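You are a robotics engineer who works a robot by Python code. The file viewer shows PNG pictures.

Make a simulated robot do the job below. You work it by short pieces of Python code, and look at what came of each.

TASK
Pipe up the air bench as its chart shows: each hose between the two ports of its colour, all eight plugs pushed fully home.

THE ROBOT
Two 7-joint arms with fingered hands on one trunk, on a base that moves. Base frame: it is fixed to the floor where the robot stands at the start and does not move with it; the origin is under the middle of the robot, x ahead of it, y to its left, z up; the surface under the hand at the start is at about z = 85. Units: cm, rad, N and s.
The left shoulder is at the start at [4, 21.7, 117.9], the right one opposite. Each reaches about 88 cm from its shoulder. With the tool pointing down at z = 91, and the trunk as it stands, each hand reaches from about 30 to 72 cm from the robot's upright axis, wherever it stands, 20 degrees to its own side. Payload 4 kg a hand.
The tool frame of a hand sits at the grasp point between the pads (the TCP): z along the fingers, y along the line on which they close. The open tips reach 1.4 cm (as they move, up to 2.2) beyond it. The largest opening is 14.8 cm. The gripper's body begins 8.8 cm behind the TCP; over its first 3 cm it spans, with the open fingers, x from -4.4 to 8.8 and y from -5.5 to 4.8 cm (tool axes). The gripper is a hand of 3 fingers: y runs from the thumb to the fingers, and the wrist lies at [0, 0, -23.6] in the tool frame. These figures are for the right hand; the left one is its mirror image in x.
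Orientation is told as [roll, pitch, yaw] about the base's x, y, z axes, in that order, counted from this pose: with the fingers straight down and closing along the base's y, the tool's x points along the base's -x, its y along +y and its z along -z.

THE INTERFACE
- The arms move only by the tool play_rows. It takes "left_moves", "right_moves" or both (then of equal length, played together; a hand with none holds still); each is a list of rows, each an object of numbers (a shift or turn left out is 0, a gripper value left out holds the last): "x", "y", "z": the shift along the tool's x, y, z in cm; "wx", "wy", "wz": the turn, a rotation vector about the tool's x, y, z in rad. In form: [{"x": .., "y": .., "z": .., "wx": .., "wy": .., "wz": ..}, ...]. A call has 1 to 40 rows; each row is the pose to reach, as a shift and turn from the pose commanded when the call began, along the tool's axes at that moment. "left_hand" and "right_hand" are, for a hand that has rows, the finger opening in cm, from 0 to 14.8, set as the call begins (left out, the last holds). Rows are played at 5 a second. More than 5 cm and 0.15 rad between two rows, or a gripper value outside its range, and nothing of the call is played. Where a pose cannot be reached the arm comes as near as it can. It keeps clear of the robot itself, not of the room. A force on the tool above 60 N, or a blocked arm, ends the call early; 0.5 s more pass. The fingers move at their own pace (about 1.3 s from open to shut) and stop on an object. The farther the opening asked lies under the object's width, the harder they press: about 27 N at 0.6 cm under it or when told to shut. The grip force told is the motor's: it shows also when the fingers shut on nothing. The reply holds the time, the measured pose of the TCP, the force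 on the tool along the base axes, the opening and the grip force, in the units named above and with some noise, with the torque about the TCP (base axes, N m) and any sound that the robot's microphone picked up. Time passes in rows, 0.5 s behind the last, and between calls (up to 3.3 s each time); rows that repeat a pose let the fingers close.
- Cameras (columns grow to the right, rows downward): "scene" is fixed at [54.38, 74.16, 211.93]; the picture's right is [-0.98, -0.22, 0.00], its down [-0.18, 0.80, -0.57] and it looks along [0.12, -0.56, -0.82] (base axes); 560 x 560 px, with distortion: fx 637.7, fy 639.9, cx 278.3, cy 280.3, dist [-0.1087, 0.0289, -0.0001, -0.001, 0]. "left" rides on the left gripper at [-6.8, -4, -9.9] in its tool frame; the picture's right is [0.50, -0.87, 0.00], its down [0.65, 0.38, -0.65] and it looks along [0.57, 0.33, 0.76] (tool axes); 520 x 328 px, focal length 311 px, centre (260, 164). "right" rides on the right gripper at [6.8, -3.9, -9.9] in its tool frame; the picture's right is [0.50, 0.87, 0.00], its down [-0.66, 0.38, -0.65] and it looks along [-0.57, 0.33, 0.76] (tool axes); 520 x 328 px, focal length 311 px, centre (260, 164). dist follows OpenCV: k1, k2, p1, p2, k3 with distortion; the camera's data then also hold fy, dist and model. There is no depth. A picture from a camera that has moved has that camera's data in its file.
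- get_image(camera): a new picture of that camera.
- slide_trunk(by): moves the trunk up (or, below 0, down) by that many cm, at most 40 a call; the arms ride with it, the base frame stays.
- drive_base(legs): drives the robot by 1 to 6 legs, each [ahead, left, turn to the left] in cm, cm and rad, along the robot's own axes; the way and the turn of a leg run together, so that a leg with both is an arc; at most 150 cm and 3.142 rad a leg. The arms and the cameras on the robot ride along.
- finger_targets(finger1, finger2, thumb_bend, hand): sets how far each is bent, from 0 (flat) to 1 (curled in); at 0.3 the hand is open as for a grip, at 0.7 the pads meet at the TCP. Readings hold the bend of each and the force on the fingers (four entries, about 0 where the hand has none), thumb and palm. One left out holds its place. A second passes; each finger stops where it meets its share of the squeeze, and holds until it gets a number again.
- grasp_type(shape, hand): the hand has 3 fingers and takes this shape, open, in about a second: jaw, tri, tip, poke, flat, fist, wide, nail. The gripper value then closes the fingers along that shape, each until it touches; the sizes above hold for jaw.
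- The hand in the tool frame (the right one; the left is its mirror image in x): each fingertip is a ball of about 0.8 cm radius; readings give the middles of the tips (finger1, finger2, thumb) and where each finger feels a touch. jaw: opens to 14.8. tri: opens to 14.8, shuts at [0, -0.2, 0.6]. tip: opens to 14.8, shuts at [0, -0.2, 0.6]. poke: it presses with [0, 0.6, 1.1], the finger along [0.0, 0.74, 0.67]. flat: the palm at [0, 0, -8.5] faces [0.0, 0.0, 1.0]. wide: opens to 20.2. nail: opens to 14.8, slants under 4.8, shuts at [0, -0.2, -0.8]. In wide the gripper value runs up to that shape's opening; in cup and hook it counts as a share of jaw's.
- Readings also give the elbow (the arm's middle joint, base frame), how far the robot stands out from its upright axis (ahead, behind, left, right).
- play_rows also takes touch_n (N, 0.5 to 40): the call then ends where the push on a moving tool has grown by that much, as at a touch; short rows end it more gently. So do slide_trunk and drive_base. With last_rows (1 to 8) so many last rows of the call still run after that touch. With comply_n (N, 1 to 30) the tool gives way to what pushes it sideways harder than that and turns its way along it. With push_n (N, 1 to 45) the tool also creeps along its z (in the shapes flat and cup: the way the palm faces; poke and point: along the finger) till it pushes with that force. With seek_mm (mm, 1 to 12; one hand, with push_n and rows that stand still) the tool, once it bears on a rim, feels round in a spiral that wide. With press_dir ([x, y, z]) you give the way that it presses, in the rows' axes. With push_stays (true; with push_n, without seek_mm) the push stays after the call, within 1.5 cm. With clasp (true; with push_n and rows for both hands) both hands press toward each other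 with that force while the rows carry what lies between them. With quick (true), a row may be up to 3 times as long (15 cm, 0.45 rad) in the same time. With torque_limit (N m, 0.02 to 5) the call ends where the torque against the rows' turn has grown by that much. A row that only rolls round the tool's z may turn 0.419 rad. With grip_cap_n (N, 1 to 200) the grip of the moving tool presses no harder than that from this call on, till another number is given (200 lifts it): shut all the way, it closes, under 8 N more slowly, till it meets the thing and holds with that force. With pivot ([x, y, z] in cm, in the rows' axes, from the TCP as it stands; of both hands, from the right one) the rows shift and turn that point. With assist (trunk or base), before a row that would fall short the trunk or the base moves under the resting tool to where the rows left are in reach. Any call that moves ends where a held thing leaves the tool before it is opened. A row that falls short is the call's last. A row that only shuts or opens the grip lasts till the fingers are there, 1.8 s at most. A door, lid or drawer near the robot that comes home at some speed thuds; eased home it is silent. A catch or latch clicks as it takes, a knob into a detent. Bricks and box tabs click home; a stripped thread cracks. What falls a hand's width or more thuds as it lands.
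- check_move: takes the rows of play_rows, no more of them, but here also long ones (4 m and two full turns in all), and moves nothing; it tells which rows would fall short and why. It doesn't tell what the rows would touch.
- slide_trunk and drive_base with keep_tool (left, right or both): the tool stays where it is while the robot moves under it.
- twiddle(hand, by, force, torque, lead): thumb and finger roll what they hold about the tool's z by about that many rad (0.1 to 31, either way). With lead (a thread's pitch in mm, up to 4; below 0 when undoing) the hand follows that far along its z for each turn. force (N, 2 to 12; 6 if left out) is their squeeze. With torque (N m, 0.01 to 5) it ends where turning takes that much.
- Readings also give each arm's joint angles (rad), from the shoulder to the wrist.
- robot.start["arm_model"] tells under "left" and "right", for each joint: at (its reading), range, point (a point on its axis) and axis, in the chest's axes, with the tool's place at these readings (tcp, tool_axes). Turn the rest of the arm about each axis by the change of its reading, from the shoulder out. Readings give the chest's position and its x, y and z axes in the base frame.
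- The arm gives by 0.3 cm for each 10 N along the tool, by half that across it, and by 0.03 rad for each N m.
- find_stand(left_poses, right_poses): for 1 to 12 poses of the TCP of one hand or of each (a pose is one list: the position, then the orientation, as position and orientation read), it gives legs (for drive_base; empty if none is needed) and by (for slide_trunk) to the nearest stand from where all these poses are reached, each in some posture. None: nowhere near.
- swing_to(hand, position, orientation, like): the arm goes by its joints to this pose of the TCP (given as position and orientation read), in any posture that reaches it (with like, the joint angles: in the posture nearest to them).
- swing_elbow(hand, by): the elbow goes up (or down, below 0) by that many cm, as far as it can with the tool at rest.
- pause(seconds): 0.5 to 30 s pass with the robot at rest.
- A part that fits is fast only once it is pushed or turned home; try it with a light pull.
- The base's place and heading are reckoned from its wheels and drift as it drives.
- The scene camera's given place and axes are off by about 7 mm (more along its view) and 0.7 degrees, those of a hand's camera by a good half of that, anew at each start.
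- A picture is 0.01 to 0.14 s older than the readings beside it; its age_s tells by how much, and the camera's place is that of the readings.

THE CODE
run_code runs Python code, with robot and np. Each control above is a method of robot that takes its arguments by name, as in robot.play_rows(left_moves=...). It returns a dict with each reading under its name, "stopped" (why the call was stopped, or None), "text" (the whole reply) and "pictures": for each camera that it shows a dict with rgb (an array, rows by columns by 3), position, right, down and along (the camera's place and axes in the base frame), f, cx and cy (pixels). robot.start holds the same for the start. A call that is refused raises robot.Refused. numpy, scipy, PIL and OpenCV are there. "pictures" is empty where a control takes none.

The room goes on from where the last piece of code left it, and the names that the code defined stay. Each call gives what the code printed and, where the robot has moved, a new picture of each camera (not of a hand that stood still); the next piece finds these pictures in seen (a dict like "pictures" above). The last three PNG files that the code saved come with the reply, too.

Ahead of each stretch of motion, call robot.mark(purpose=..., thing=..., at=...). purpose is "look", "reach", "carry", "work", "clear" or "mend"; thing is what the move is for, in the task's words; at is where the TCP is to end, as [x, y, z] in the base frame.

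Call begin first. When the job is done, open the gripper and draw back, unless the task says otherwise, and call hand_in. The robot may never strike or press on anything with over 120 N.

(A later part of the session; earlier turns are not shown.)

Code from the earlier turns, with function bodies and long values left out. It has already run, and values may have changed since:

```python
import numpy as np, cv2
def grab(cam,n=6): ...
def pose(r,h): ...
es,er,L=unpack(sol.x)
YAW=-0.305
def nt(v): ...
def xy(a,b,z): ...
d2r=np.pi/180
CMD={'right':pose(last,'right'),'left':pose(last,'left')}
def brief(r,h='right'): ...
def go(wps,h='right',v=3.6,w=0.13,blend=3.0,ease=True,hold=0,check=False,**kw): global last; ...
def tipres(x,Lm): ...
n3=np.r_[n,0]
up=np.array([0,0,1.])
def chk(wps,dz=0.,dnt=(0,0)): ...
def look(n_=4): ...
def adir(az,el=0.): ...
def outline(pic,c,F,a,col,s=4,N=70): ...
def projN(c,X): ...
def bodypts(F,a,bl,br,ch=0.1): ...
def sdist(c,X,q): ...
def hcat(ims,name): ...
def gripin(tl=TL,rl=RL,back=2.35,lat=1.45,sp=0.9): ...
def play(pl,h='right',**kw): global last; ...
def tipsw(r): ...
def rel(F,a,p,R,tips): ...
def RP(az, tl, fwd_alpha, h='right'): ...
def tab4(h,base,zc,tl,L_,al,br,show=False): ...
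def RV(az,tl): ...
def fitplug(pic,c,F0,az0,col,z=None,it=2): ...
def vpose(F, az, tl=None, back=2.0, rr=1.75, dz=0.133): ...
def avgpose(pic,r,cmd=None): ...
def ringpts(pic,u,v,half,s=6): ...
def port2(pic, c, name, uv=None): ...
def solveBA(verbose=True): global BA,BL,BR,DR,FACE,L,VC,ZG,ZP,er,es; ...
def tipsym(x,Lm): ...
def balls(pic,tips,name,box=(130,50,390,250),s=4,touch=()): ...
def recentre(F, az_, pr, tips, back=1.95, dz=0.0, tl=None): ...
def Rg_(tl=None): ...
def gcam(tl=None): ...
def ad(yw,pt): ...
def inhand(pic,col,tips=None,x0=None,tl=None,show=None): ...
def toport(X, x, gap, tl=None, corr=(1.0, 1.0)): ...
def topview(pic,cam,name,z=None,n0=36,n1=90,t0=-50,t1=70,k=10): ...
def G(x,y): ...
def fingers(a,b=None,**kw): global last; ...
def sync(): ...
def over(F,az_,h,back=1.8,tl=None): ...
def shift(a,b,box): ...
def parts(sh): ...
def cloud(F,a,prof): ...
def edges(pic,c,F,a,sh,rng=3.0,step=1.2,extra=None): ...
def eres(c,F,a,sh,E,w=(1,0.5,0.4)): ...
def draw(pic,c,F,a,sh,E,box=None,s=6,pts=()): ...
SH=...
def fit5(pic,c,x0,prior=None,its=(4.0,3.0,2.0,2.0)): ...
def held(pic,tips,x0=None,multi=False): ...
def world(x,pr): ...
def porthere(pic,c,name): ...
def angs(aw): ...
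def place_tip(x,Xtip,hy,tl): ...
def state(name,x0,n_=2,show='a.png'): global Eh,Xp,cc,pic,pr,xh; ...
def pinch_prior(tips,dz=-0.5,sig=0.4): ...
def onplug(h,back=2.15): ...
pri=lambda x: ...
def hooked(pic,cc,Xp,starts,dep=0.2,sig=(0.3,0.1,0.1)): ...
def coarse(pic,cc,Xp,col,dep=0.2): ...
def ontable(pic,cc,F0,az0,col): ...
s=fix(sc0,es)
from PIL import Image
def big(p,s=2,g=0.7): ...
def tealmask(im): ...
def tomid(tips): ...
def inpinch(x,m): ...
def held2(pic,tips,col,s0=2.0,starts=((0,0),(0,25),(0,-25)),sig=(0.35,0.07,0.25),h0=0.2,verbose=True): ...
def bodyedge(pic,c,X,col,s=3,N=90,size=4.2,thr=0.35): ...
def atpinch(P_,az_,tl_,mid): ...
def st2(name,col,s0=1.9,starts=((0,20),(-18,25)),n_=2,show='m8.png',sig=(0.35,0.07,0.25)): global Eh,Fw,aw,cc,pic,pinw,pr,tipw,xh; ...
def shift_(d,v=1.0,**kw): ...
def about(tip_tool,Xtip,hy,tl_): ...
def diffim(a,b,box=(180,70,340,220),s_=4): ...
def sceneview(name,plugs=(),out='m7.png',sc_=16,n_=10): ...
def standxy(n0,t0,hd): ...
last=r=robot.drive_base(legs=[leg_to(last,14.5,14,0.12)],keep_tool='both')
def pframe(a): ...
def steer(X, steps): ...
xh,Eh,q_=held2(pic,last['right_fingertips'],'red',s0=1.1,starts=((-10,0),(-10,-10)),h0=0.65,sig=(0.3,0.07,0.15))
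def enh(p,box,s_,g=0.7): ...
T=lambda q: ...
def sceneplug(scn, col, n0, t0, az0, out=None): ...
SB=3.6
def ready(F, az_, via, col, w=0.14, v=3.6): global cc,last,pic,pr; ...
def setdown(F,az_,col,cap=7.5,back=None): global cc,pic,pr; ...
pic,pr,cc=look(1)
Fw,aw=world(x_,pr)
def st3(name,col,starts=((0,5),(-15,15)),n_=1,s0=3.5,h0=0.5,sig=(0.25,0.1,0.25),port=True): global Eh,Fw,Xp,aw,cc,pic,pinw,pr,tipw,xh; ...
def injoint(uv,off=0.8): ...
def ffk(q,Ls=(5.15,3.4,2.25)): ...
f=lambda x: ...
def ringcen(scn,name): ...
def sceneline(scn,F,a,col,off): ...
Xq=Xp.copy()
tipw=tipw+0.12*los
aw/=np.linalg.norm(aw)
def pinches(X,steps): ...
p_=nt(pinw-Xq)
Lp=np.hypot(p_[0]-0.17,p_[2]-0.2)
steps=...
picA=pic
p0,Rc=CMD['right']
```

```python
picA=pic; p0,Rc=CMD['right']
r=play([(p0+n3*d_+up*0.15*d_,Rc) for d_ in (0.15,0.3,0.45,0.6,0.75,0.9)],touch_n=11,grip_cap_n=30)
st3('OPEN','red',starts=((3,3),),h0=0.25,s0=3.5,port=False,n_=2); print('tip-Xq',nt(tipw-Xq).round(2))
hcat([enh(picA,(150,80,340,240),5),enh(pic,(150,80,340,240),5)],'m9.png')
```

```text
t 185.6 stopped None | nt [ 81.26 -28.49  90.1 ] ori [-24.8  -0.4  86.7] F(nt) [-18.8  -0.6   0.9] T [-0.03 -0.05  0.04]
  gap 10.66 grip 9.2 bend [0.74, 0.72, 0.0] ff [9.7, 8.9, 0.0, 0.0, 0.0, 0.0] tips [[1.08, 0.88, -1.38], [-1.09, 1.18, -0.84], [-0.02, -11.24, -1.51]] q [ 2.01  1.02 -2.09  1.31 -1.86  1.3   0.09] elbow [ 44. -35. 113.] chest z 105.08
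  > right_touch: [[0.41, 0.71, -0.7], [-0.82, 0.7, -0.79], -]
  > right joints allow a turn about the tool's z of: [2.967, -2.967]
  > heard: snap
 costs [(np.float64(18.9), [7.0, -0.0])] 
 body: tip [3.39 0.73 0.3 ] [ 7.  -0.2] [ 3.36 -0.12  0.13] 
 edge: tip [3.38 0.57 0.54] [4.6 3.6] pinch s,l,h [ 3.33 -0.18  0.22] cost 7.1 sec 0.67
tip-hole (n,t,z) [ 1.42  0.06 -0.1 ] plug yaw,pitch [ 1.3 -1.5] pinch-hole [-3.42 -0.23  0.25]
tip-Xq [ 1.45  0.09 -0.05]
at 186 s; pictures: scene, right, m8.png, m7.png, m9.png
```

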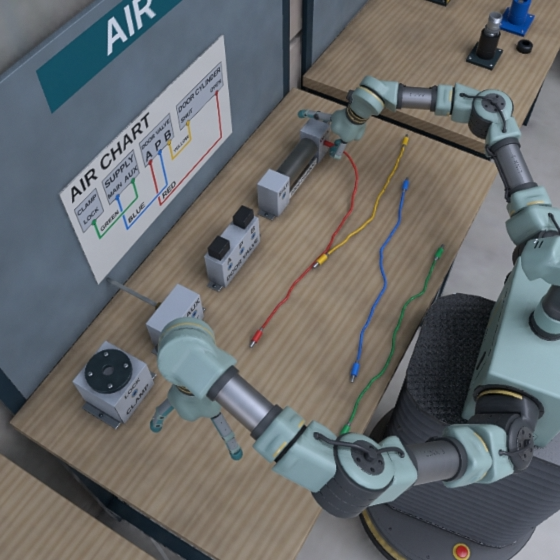

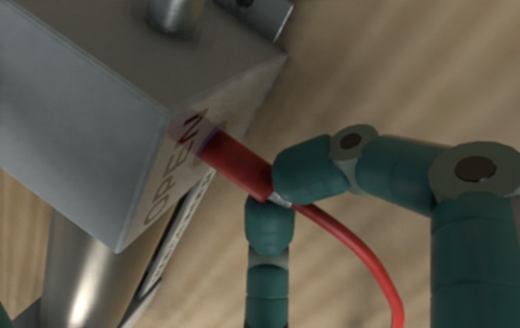

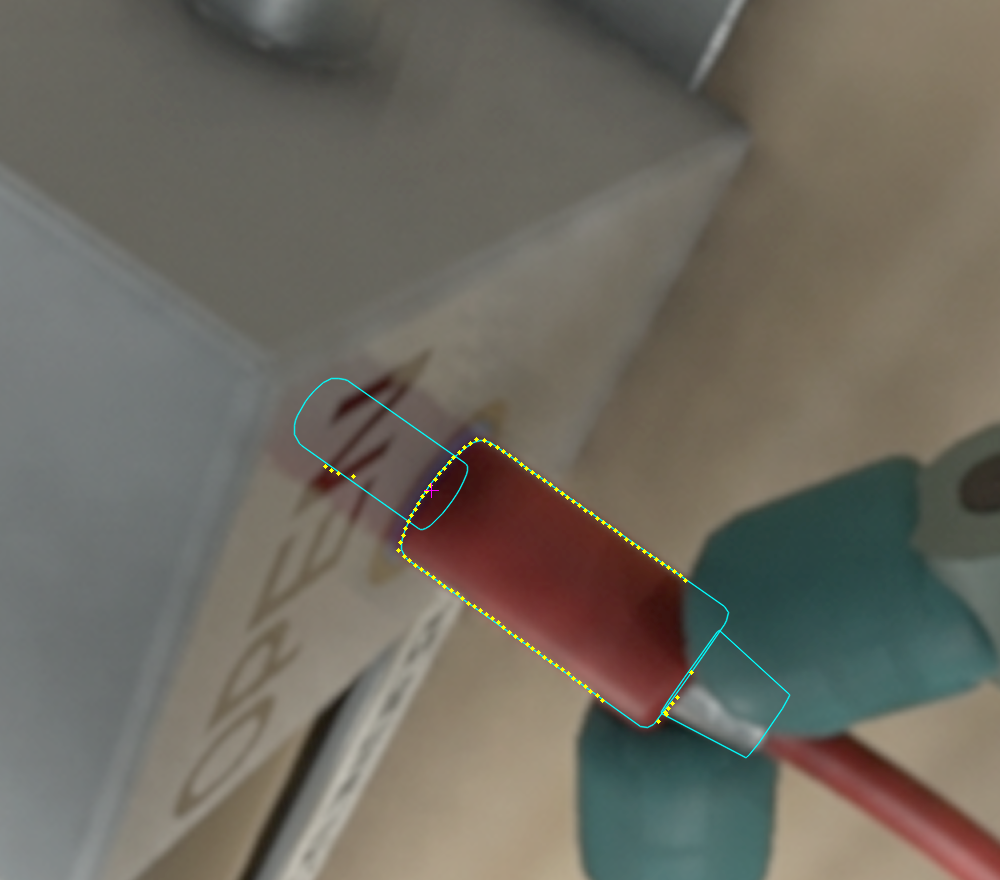

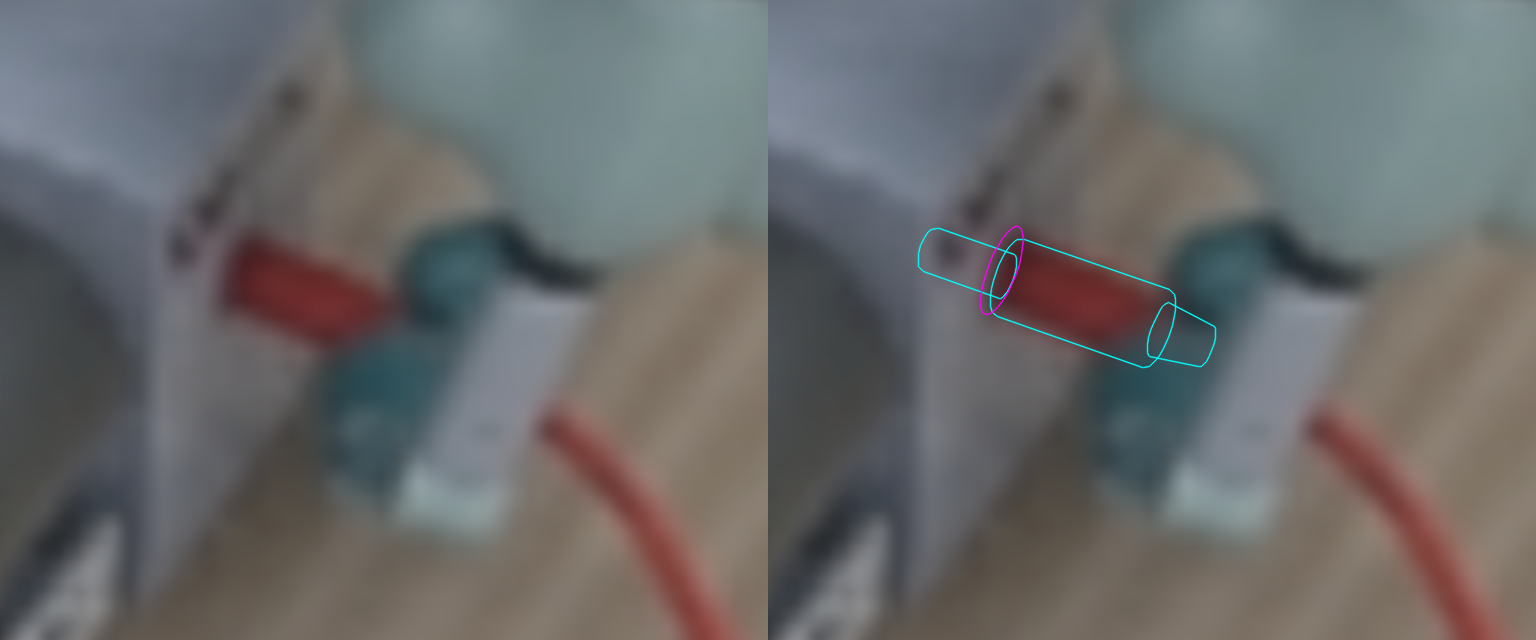

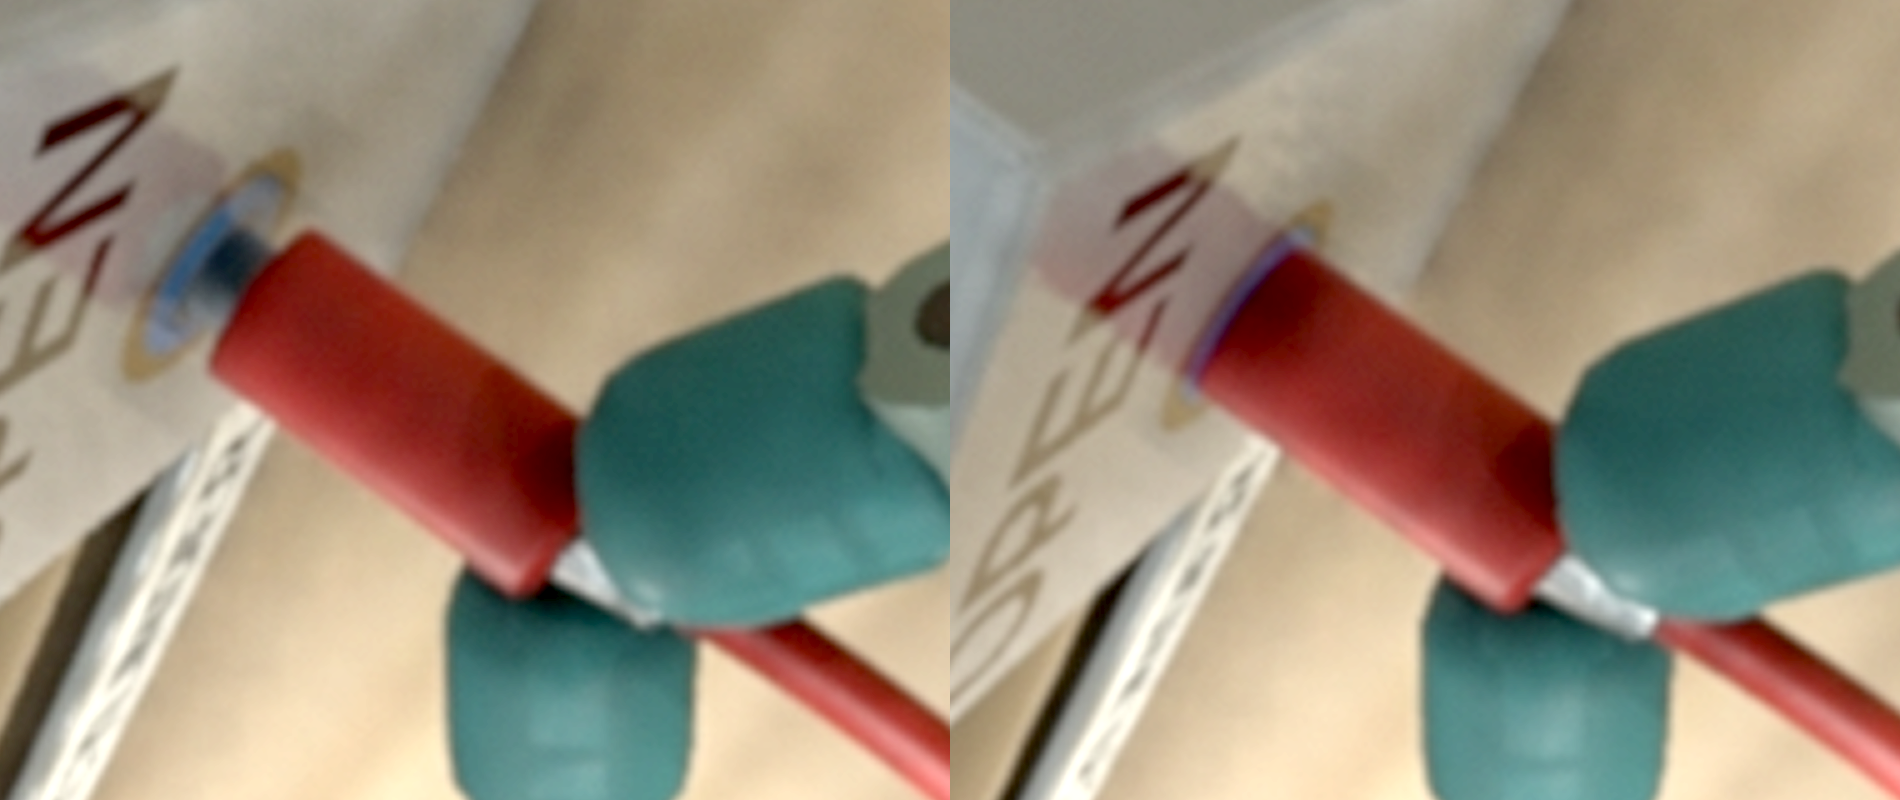

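```python
robot.mark(purpose='work',thing='red right plug: light pull to check it',at=(pose(last,'right')[0]-1.9*n3).round(1).tolist())
picA=pic; p0,Rc=CMD['right']
r=play([(p0-n3*d_-up*0.1*min(d_,1),Rc) for d_ in (0.4,0.9,1.4,1.8,2.1)])
pic,pr,cc=look(2); hcat([enh(picA,(150,80,340,240),4),enh(pic,(130,70,320,230),4)],'m8.png')
scn,_=grab('scene',6); topview(scn,s,'m9.png')
```

```text
t 187.4 stopped stopped in row 5 (right hand): the held thing left the tool; the commanded pose is now the measured one | nt [ 79.99 -28.32  89.94] ori [-25.1  -0.3  86.9] F(nt) [-0.6  1.3 -0.5] T [0.01 0.01 0.03]
  gap 10.05 grip 0.0 bend [0.77, 0.74, 0.0] ff [0.0, 0.1, 0.1, 0.1, 0.1, 0.0] tips [[0.67, 0.3, -1.48], [-1.13, 0.41, -0.99], [-0.02, -11.24, -1.51]] q [ 2.04  1.07 -2.09  1.4  -1.9   1.31  0.13] elbow [ 42. -36. 113.] chest z 105.12
  > right joints allow a turn about the tool's z of: [2.967, -3.142]
  > stopped in row 5 (right hand): the held thing left the tool; the commanded pose is now the measured one
at 187 s; pictures: scene, right, m8.png, m9.png
```

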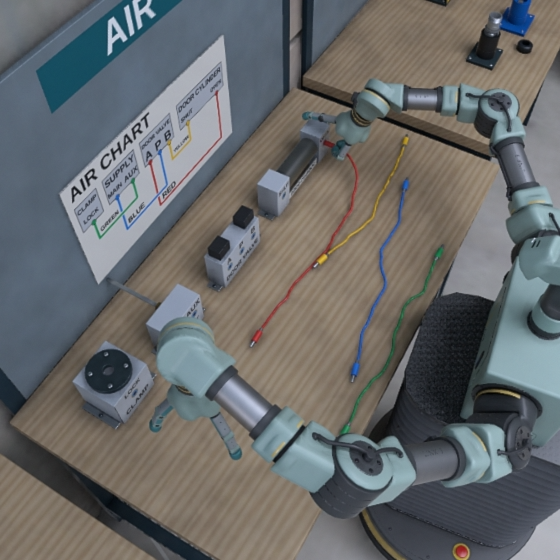

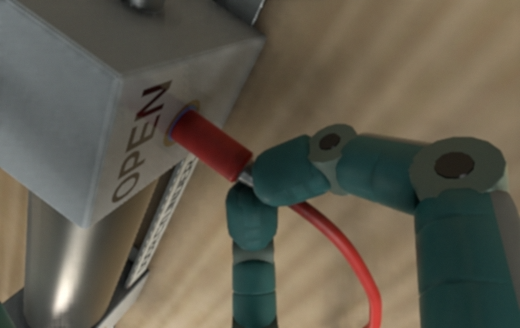

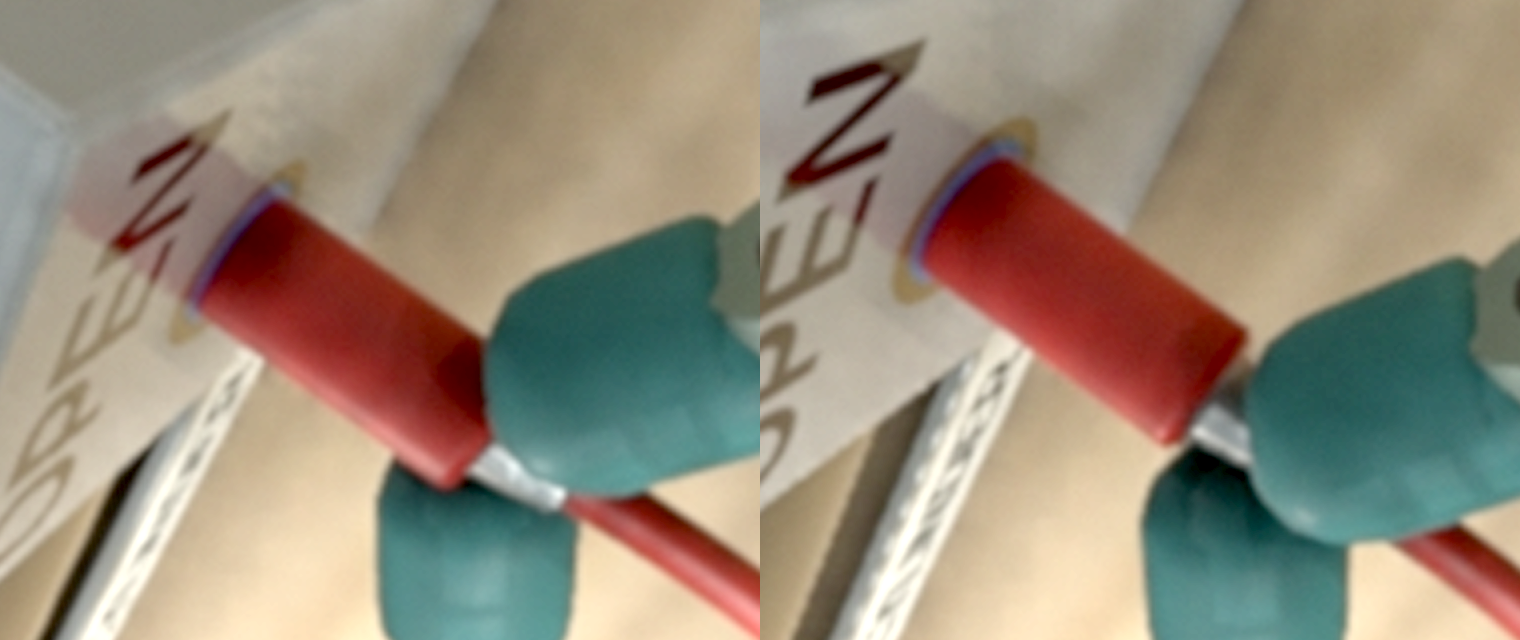

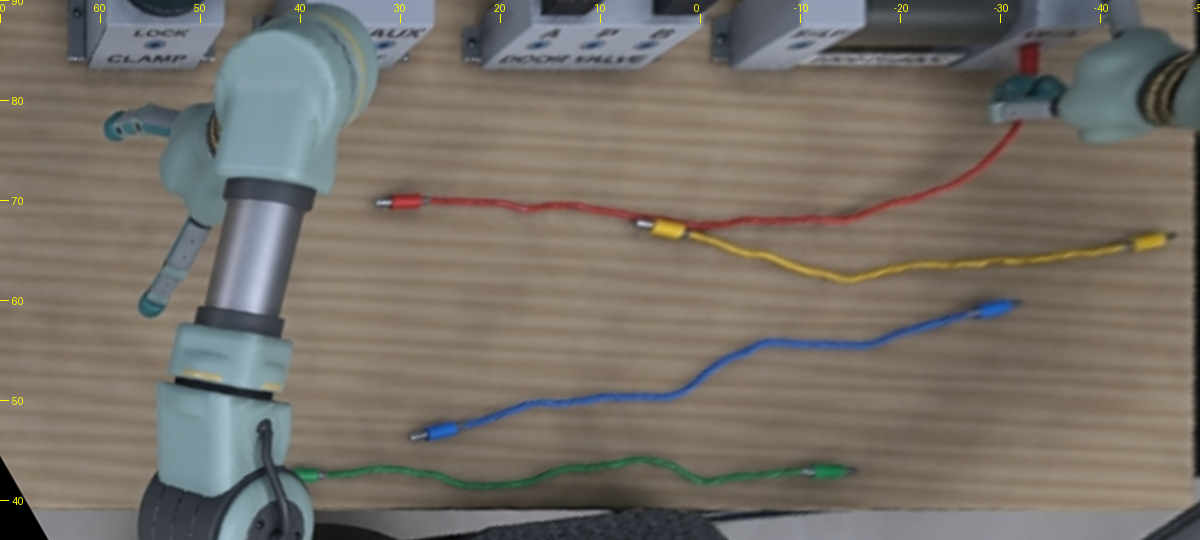

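```python
sync(); TP=15*d2r
Fp,azp=sceneplug(scn,'red',70,29.5,90*d2r); print(nt(Fp))
via=[(xy(75.5,-27.5,93.5),RV(0,22*d2r)),(xy(70.5,-15,96),RV(25*d2r,18*d2r))]
print(chk(via+[over(Fp,azp,6,SB,TP),over(Fp,azp,-0.3,SB,TP)]))
bs=last['robot x, y, heading']
tab4('right',bs,105.1,TP,[('redL',over(Fp,azp,0,SB,TP)[0],azp+YAW),('A',L['A']-4*n3,YAW),('B',L['B']-4*n3,YAW)],270*d2r,1,show=True)
tab4('right',bs,105.1,28*d2r,[('A',L['A']-2*n3,YAW),('B',L['B']-2*n3,YAW)],270*d2r,1,show=True)
```

```text
red centre [69.76 29.43 85.68] az 92.6
[69.691 30.878 85.684]
every row is in reach
right [17.95, 8.75, -0.184] 105.1 15 270 1 redL:0.48[ 1.6  0.1 -1.6  1.2 -1.9  1.6 -0.9] A:0.50[ 1.8  0.1 -1.7  1.  -2.1  1.7  0.5] B:0.70[ 1.8  0.4 -1.7  1.3 -2.2  1.8  0.5]
right [17.95, 8.75, -0.184] 105.1 28 270 1 A:0.55[ 1.8  0.1 -1.8  1.2 -2.2  1.5  0.8] B:0.67[ 1.8  0.4 -1.8  1.5 -2.2  1.5  0.8]
at 187 s; pictures: scene
```

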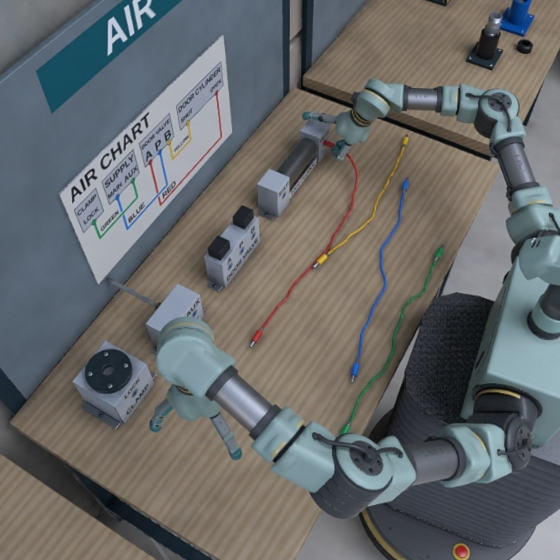

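```python
def ready(F,az_,via,col,w=0.14,v=4.0,op=2.0):
    # come over the plug, take the nail pose with the thumb folded away, and measure the plug
    global last,pic,pr,cc
    r=go(via+[over(F,az_,6.0,SB,TP)],w=w,v=v,grip_cap_n=200)
    if r['stopped'] or 'out of reach' in r['text']: return None
    return ready2(F,az_,col,op)
def ready2(F,az_,col,op=2.0,h_=3.6):
    global last,pic,pr,cc
    last=r=robot.grasp_type(shape='nail',hand='right')
    p0,Rc=CMD['right']; p1,R1=over(F,az_,h_,SB,TP)
    r=play([(p0+(p1-p0)*f_,R1) for f_ in (0.04,0.12,0.25,0.42,0.6,0.78,0.92,1.0)],right_hand=op)
    if r['stopped']: return None
    last=r=robot.finger_targets(hand='right',thumb_bend=1); brief(r)
    pic,pr,cc=look(3); F_,a_,E=ontable(pic,cc,F,az_,col); F_[2]=ZG; print(rel(F_,adir(a_),*pr,r['right_fingertips']).round(2)); return F_,a_
robot.mark(purpose='clear',thing='red right plug',at=via[0][0].round(1).tolist())
r=fingers(0.6); sync()
robot.mark(purpose='reach',thing='red hose, left plug',at=over(Fp,azp,-0.1,SB,TP)[0].round(1).tolist())
res_=ready(Fp,azp,[(xy(78.5,-28.3,93.0),RV(-3*d2r,24*d2r)),(xy(70.5,-18,96),RV(20*d2r,18*d2r))],'red')
```

```text
t 189.5 stopped None | nt [ 80.09 -28.42  90.01] ori [-25.1  -0.3  86.9] F(nt) [0.  0.  0.4] T [ 0.    0.02 -0.05]
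  gap 11.44 grip 0.0 bend [0.6, 0.6, 0.0] ff [0.0, 0.1, 0.0, 0.1, 0.0, 0.1] tips [[2.31, 1.37, 0.64], [-2.3, 1.36, 0.69], [-0.02, -11.24, -1.51]] q [ 2.04  1.06 -2.09  1.4  -1.9   1.31  0.13] elbow [ 43. -36. 113.] chest z 105.12
  > right_mean force: [-0.16, 0.0, 0.1]
t 194.3 stopped None | nt [70.03 28.48 91.27] ori [ -15.     0.2 -177.3] F(nt) [ 0.3  1.1 -0.5] T [-0.01  0.02  0.01]
  gap 11.44 grip 0.1 bend [0.6, 0.6, 0.0] ff [0.0, 0.0, 0.1, 0.0, 0.0, 0.0] tips [[2.31, 1.37, 0.64], [-2.3, 1.36, 0.69], [-0.02, -11.24, -1.51]] q [ 1.87  0.05 -1.82  1.13 -1.52  1.49 -0.92] elbow [ 56.  -2. 116.] chest z 105.33
  > right joints allow a turn about the tool's z of: [4.014, -1.92]
t 199.6 stopped None | nt [69.95 28.56 88.74] ori [ -15.     0.2 -177.3] F(nt) [-0.3 -0.5  0. ] T [-0.02 -0.03 -0.01]
  gap 1.94 grip 0.0 bend [0.7, 0.7, 0.58] ff [0.0, 0.0, 0.0, 0.0, 0.0, 0.1] tips [[1.49, 0.87, -0.81], [-1.66, 0.89, -0.85], [0.03, -1.83, -0.79]] q [ 1.83  0.05 -1.83  1.16 -1.54  1.44 -0.89] elbow [ 56.  -2. 114.] chest z 105.33
  > right joints allow a turn about the tool's z of: [3.84, -2.094]
t 200.8 stopped None | nt [69.93 28.57 88.73] ori [ -15.     0.2 -177.3] F(nt) [-0.4 -0.8  0.1] T [-0.01  0.02  0.01]
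  gap 2.39 grip 0.0 bend [0.7, 0.7, 1.0] ff [0.0, 0.1, 0.1, 0.0, 0.0, 0.0] tips [[1.49, 0.87, -0.81], [-1.66, 0.89, -0.85], [-0.06, 2.73, -3.88]] q [ 1.83  0.05 -1.83  1.16 -1.54  1.44 -0.89] elbow [ 56.  -2. 114.] chest z 105.33
  > right_mean force: [0.16, -0.2, -0.03]
plug front [69.66 31.12 85.68] az 92.8 res 0.2
 edge fit [69.68 31.07 85.69] 92.5 0.3
[[-3.53 -1.62  3.62]
 [-3.57  1.53  3.64]
 [-6.12 -0.06  6.1 ]]
at 201 s; pictures: scene, right
```

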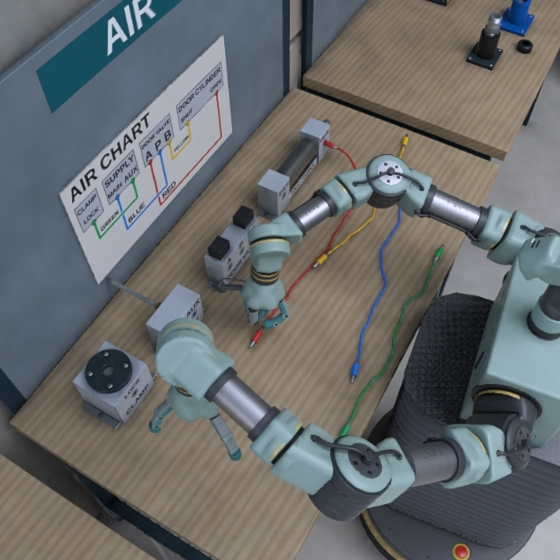

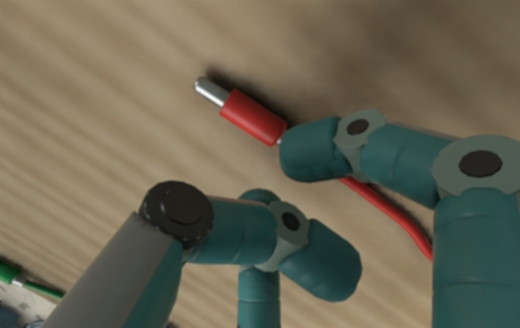

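```python
Fp,azp=res_; TIPO=np.array([0,0.88,-0.83]); SB=3.75
Fp,azp,rl=setdown(Fp,azp,'red')
def closeon(F,az_,col):
    global pic,pr,cc,xh,Fw,aw
    r=fingers(1.0)
    pic,pr,cc=look(3); F_,a_,E=ontable(pic,cc,F,az_,col); F_[2]=ZG; print(rel(F_,adir(a_),*pr,r['right_fingertips']).round(2))
    draw(pic,cc,F_,adir(a_),SH,E,box=(120,70,340,240),s=4).save('m8.png'); return F_,a_
if abs(rl[:2,1].mean())<0.25 and rl[:2,2].mean()<0.3 and abs(rl[:2,0].mean()+3.8)<0.2: Fp,azp=closeon(Fp,azp,'red')
```

```text
t 203.7 stopped stopped in row 9 (right hand): the force on the tool changed by as much as was asked; the commanded pose now lies on the row's line, as far along as the tool got | nt [69.89 28.29 85.28] ori [ -14.8    0.2 -177.4] F(nt) [0.4 0.2 1.8] T [ 0.    0.   -0.06]
  gap 2.65 grip 0.6 bend [0.71, 0.7, 1.0] ff [1.2, 0.3, 0.0, 0.0, 0.0, 0.0] tips [[1.49, 0.87, -0.81], [-1.66, 0.89, -0.94], [0.04, 2.68, -4.32]] q [ 1.78  0.06 -1.85  1.18 -1.56  1.38 -0.85] elbow [ 57.  -2. 112.] chest z 105.33
  > right_touch: [[1.53, 1.55, -0.13], -, -]
  > right joints allow a turn about the tool's z of: [3.84, -2.094]
  > stopped in row 9 (right hand): the force on the tool changed by as much as was asked; the commanded pose now lies on the row's line, as far along as the tool got
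plug front [69.62 31.07 85.68] az 93.8 res 0.64
 edge fit [69.65 31.08 85.7 ] 92.8 0.3
[[-3.76 -1.62  0.13]
 [-3.81  1.54  0.24]
 [-6.41 -0.14  3.05]]
t 205.0 stopped None | nt [69.88 28.32 85.23] ori [ -15.     0.2 -177.3] F(nt) [ 0.8 -0.7  0.2] T [ 0.02 -0.02  0.02]
  gap 2.53 grip 0.1 bend [0.74, 0.74, 1.0] ff [0.1, 0.2, 0.1, 0.0, 0.1, 0.0] tips [[0.97, 0.59, -1.19], [-0.95, 0.68, -1.07], [-0.03, 2.68, -4.37]] q [ 1.77  0.06 -1.85  1.18 -1.56  1.38 -0.85] elbow [ 57.  -2. 112.] chest z 105.33
  > right_mean force: [-0.29, -0.24, 0.63]
plug front [69.78 31.03 85.68] az 91.9 res 0.53
 edge fit [69.81 31.03 85.71] 92.5 0.3
[[-3.57 -0.93  0.5 ]
 [-3.63  0.99  0.35]
 [-6.41  0.07  3.03]]
at 205 s; pictures: scene, right, m8.png
```

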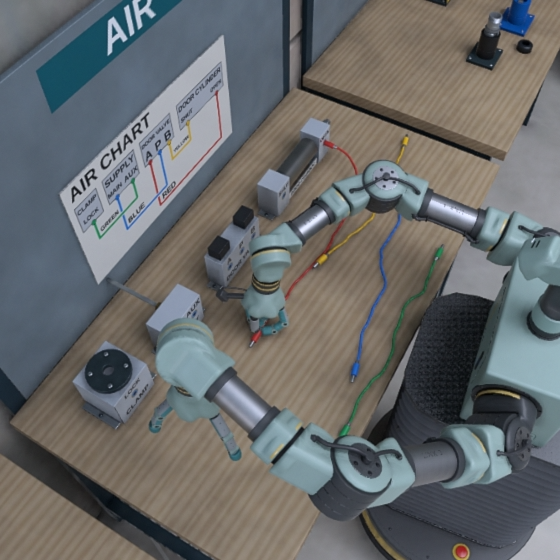

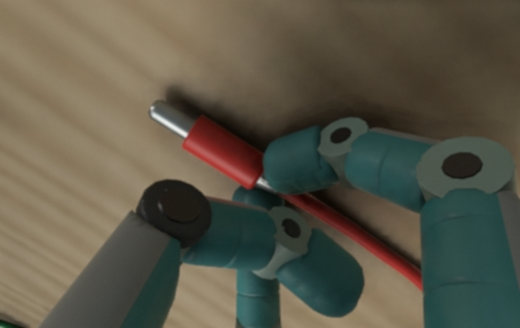

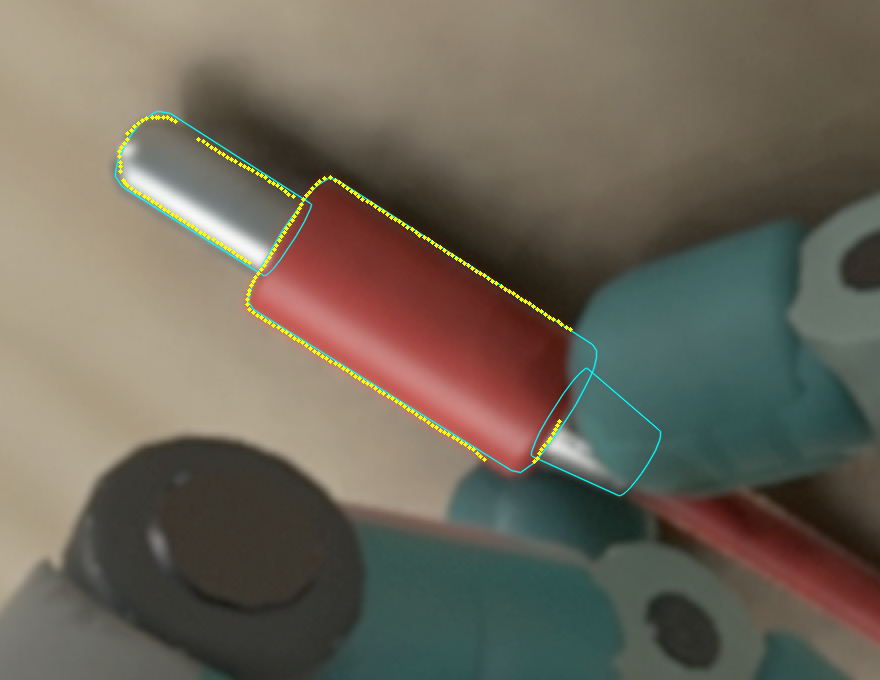

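```python
robot.mark(purpose='carry',thing='red hose, left plug to VALVE A',at=(L['A']-4*n3).round(1).tolist())
def lift(col,h_=2.0,wait=2):
    global pic,pr,cc,xh,Fw,aw
    sync(); p0,Rc=CMD['right']
    r=play([(p0,Rc)]*wait+[(p0+up*h_*f_,Rc) for f_ in (0.03,0.13,0.33,0.6,0.85,1.0)])
    pic,pr,cc=look(1); xh,E,q_=held2(pic,r['right_fingertips'],col,s0=3.55,starts=((3,30-TP/d2r),),sig=(0.3,0.1,0.3),h0=0.4); Fw,aw=world(xh,pr); print(nt(Fw).round(2),angs(aw).round(1))
    draw(pic,cc,Fw,aw,SH,E,box=(110,60,340,240),s=4).save('m8.png'); return r
r=lift('red')
```

```text
t 207.2 stopped None | nt [69.75 28.37 87.23] ori [ -15.     0.2 -177.4] F(nt) [1.1 0.  0.2] T [0.02 0.02 0.  ]
  gap 2.5 grip 0.0 bend [0.74, 0.74, 1.0] ff [0.1, 0.0, 0.0, 0.0, 0.0, 0.1] tips [[0.97, 0.59, -1.19], [-1.01, 0.52, -1.12], [-0.01, 2.55, -4.39]] q [ 1.81  0.06 -1.84  1.18 -1.55  1.42 -0.87] elbow [ 56.  -3. 113.] chest z 105.33
  > right joints allow a turn about the tool's z of: [3.84, -2.094]
 costs [(np.float64(427.0), [6.0, 5.0])] 
 body: tip [4.03 0.6  1.06] [6.3 5.2] [ 3.6  -0.02  0.13] 
 edge: tip [4.02 0.73 0.87] [7.7 3.8] pinch s,l,h [ 3.6  -0.02  0.2 ] cost 2.3 sec 0.9
[69.11 30.98 87.33] [100.4 -11.2]
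at 207 s; pictures: scene, right, m8.png
```

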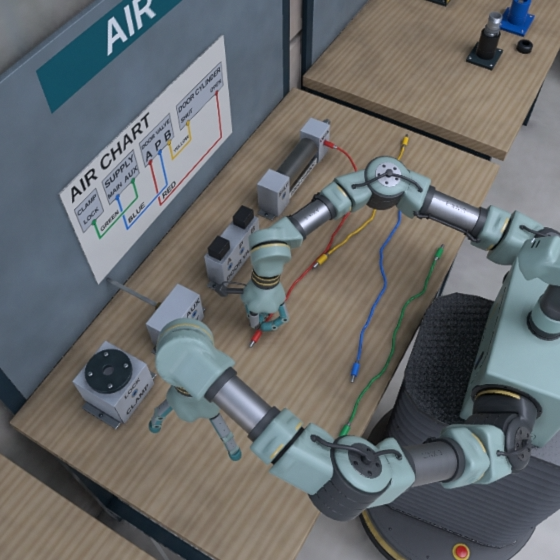

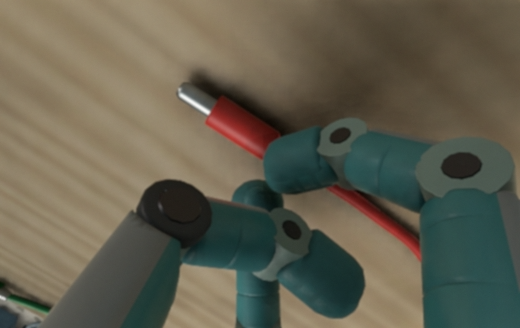

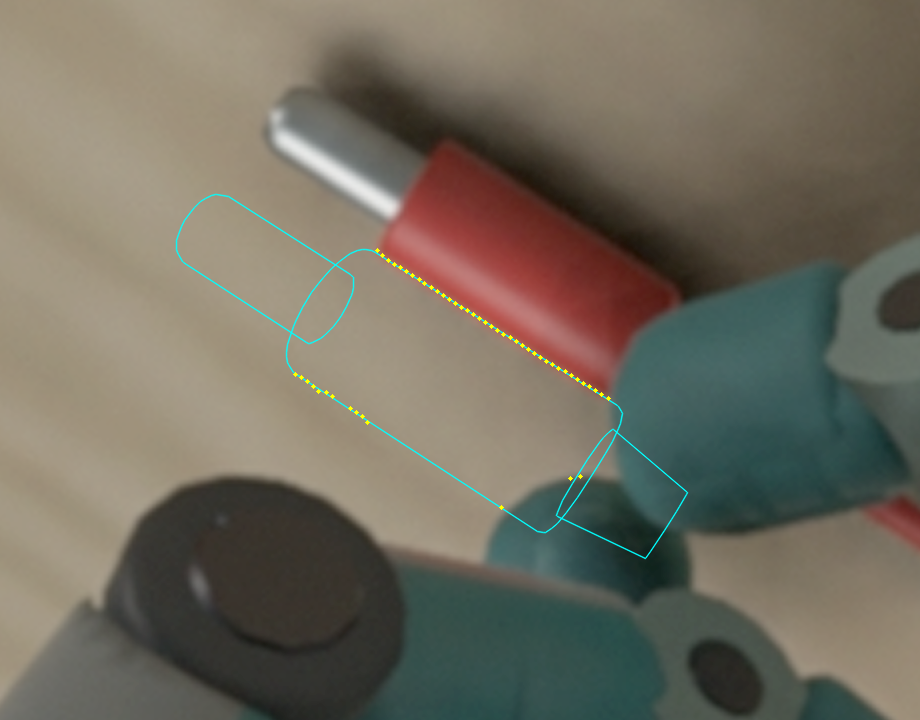

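```python
robot.mark(purpose='mend',thing='red hose, left plug',at=over(Fp,azp,0.1,3.6,TP)[0].round(1).tolist())
pic,pr,cc=look(3); Fp,azp,E=ontable(pic,cc,Fp,azp,'red'); Fp[2]=ZG
TIPO0=TIPO.copy(); TIPO=np.mean(np.array(last['right_fingertips'])[:2],0); CMD['right']=(pr[0],CMD['right'][1])
r=play([over(Fp,azp,h_,3.65,TP) for h_ in (1.7,1.0,0.5,0.25,0.1)],touch_n=3,grip_cap_n=10); TIPO=TIPO0
pic,pr,cc=look(2); F_,a_,E=ontable(pic,cc,Fp,azp,'red'); F_[2]=ZG; print(rel(F_,adir(a_),*pr,r['right_fingertips']).round(2))
if r['stopped'] is None: Fp,azp=closeon(Fp,azp,'red')
```

```text
plug front [69.65 31.06 85.68] az 92.7 res 0.24
 edge fit [69.72 31.01 85.77] 92.5 0.21
t 209.0 stopped None | nt [69.94 28.15 85.04] ori [ -14.7   -0.1 -177.9] F(nt) [-0.4 -0.1  1.2] T [-0.02 -0.01 -0.01]
  gap 2.43 grip 0.2 bend [0.74, 0.74, 1.0] ff [0.3, 0.5, 0.0, 0.1, 0.0, 0.0] tips [[0.99, 0.52, -1.16], [-0.93, 0.64, -1.11], [-0.03, 2.73, -4.22]] q [ 1.77  0.06 -1.85  1.17 -1.56  1.39 -0.86] elbow [ 56.  -2. 112.] chest z 105.33
  > right_touch: [-, [-0.59, -0.08, -0.46], -]
  > right joints allow a turn about the tool's z of: [3.84, -2.094]
plug front [69.95 31.01 85.68] az 93.5 res 0.43
 edge fit [69.98 31.02 85.7 ] 92.2 0.36
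[[-3.6  -0.85  0.34]
 [-3.7   1.07  0.26]
 [-6.51  0.17  2.74]]
t 210.1 stopped None | nt [69.9  28.07 85.26] ori [ -14.7   -0.1 -177.9] F(nt) [ 0.3 -1.8  2.8] T [ 0.01 -0.01 -0.04]
  gap 2.56 grip 2.4 bend [0.74, 0.75, 1.0] ff [2.7, 2.6, 0.0, 0.0, 0.0, 0.0] tips [[0.86, 0.38, -0.99], [-0.91, 0.35, -1.01], [-0.03, 2.73, -4.22]] q [ 1.77  0.06 -1.85  1.18 -1.56  1.39 -0.86] elbow [ 56.  -3. 112.] chest z 105.33
  > right_mean force: [-0.28, -1.1, 1.83]
  > right_touch: [[0.72, -0.28, -0.25], [-0.55, -0.22, -0.37], -]
plug front [69.84 31.06 85.68] az 93.9 res 0.7
 edge fit [69.92 31.06 85.79] 93.0 0.35
[[-3.6  -0.71  0.37]
 [-3.55  1.06  0.4 ]
 [-6.68  0.22  2.9 ]]
at 210 s; pictures: scene, right, m8.png
```

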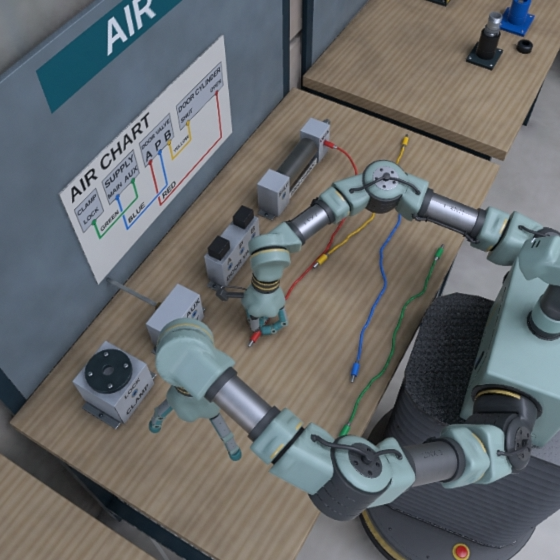

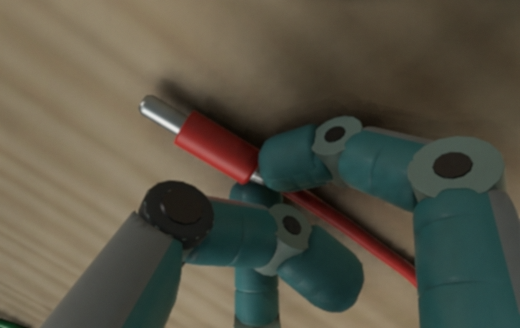

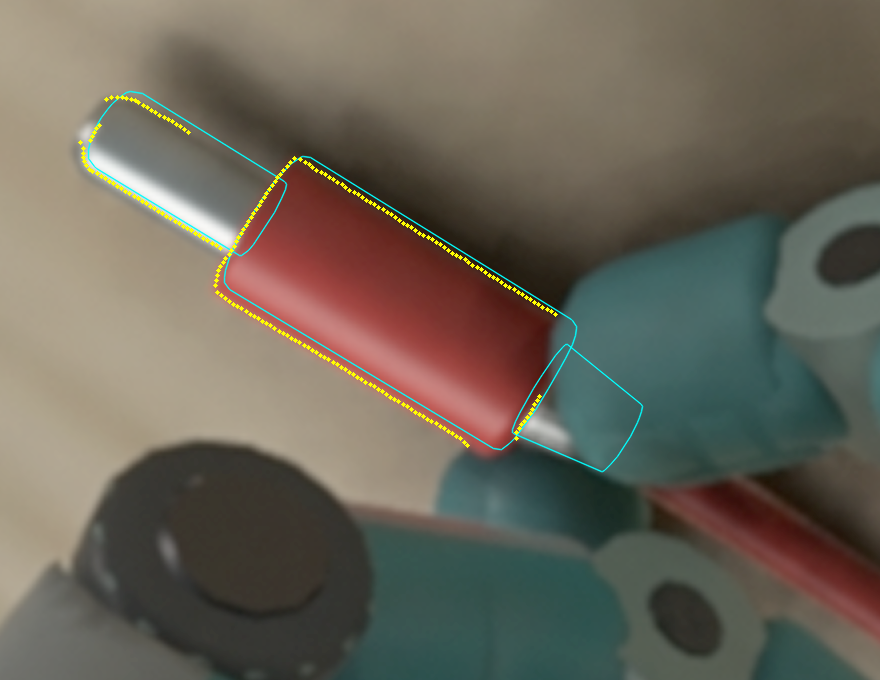

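```python
robot.mark(purpose='carry',thing='red hose, left plug to VALVE A',at=(L['A']-4*n3).round(1).tolist())
r=lift('red',wait=0)
```

```text
t 211.6 stopped None | nt [69.96 28.09 87.07] ori [ -14.7   -0.1 -177.9] F(nt) [-0.2 -1.1 -0.6] T [-0.03 -0.01  0.01]
  gap 2.63 grip 1.2 bend [0.74, 0.74, 1.0] ff [1.3, 1.3, 0.0, 0.0, 0.1, 0.0] tips [[0.89, 0.36, -0.91], [-0.76, 0.37, -0.98], [-0.03, 2.73, -4.22]] q [ 1.8   0.06 -1.84  1.17 -1.55  1.42 -0.87] elbow [ 56.  -3. 113.] chest z 105.33
  > right_touch: [[0.61, -0.31, -0.19], [-0.68, -0.39, -0.33], -]
  > right joints allow a turn about the tool's z of: [3.84, -2.094]
 costs [(np.float64(5.7), [0.0, 19.0])] 
 body: tip [4.23 0.03 1.74] [ 0.2 18.6] [ 3.58 -0.08  0.55] 
 edge: tip [4.25 0.04 1.65] [ 0.6 17.1] pinch s,l,h [ 3.59 -0.05  0.51] cost 13.0 sec 0.92
[69.8  31.09 87.45] [92.7  1.8]
at 212 s; pictures: scene, right, m8.png
```

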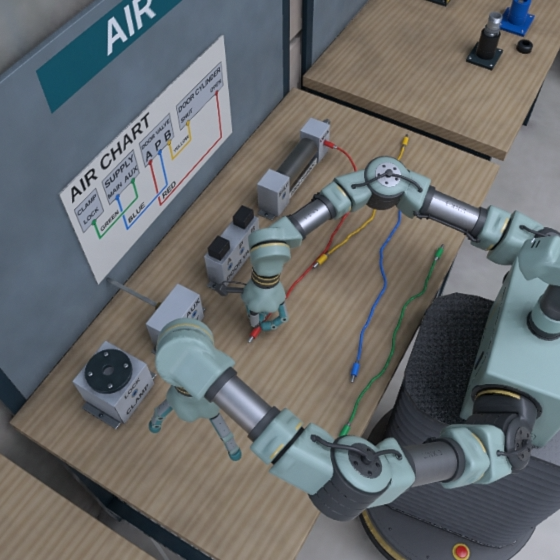

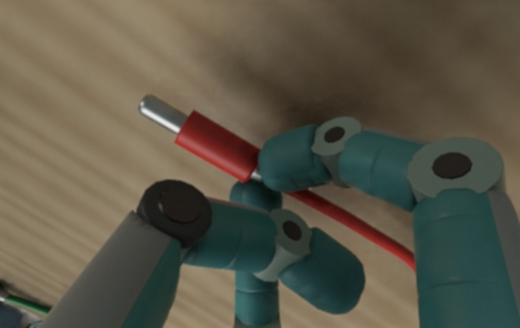

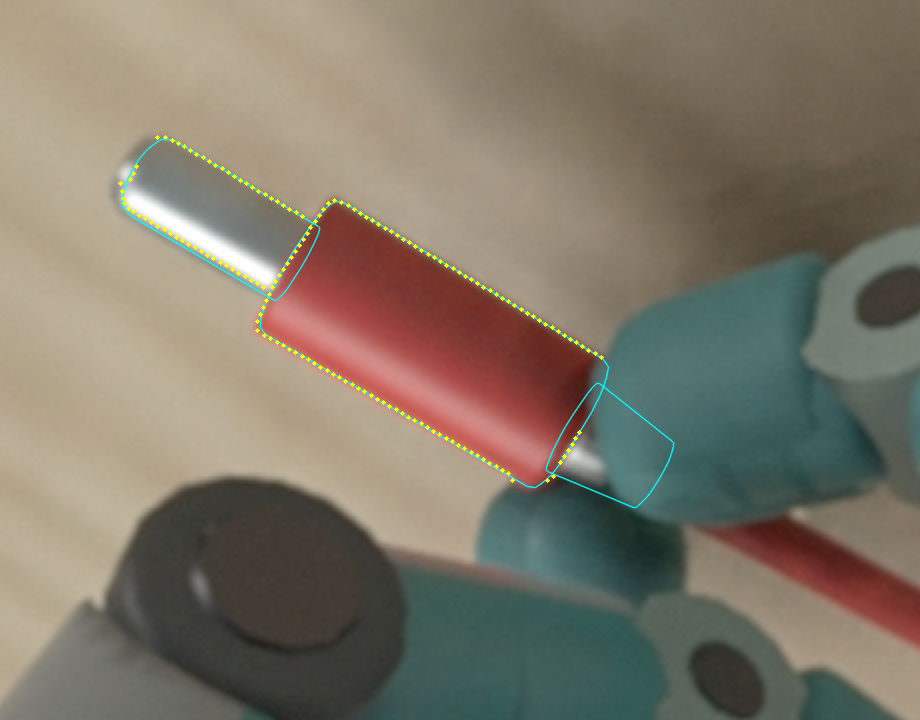

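```python
import inspect
scn,_=grab('scene',6); topview(scn,s,'m6.png')
Image.fromarray(scn['rgb']).resize((1120,1120),Image.LANCZOS).save('m7.png')
pic,pr,cc=look(3); Image.fromarray(pic['rgb']).resize((1040,656),Image.LANCZOS).save('m8.png'); brief(last)
```

```text
t 211.6 stopped None | nt [69.96 28.09 87.07] ori [ -14.7   -0.1 -177.9] F(nt) [-0.2 -1.1 -0.6] T [-0.03 -0.01  0.01]
  gap 2.63 grip 1.2 bend [0.74, 0.74, 1.0] ff [1.3, 1.3, 0.0, 0.0, 0.1, 0.0] tips [[0.89, 0.36, -0.91], [-0.76, 0.37, -0.98], [-0.03, 2.73, -4.22]] q [ 1.8   0.06 -1.84  1.17 -1.55  1.42 -0.87] elbow [ 56.  -3. 113.] chest z 105.33
  > right_touch: [[0.61, -0.31, -0.19], [-0.68, -0.39, -0.33], -]
  > right joints allow a turn about the tool's z of: [3.84, -2.094]
at 212 s; pictures: m6.png, m7.png, m8.png
```

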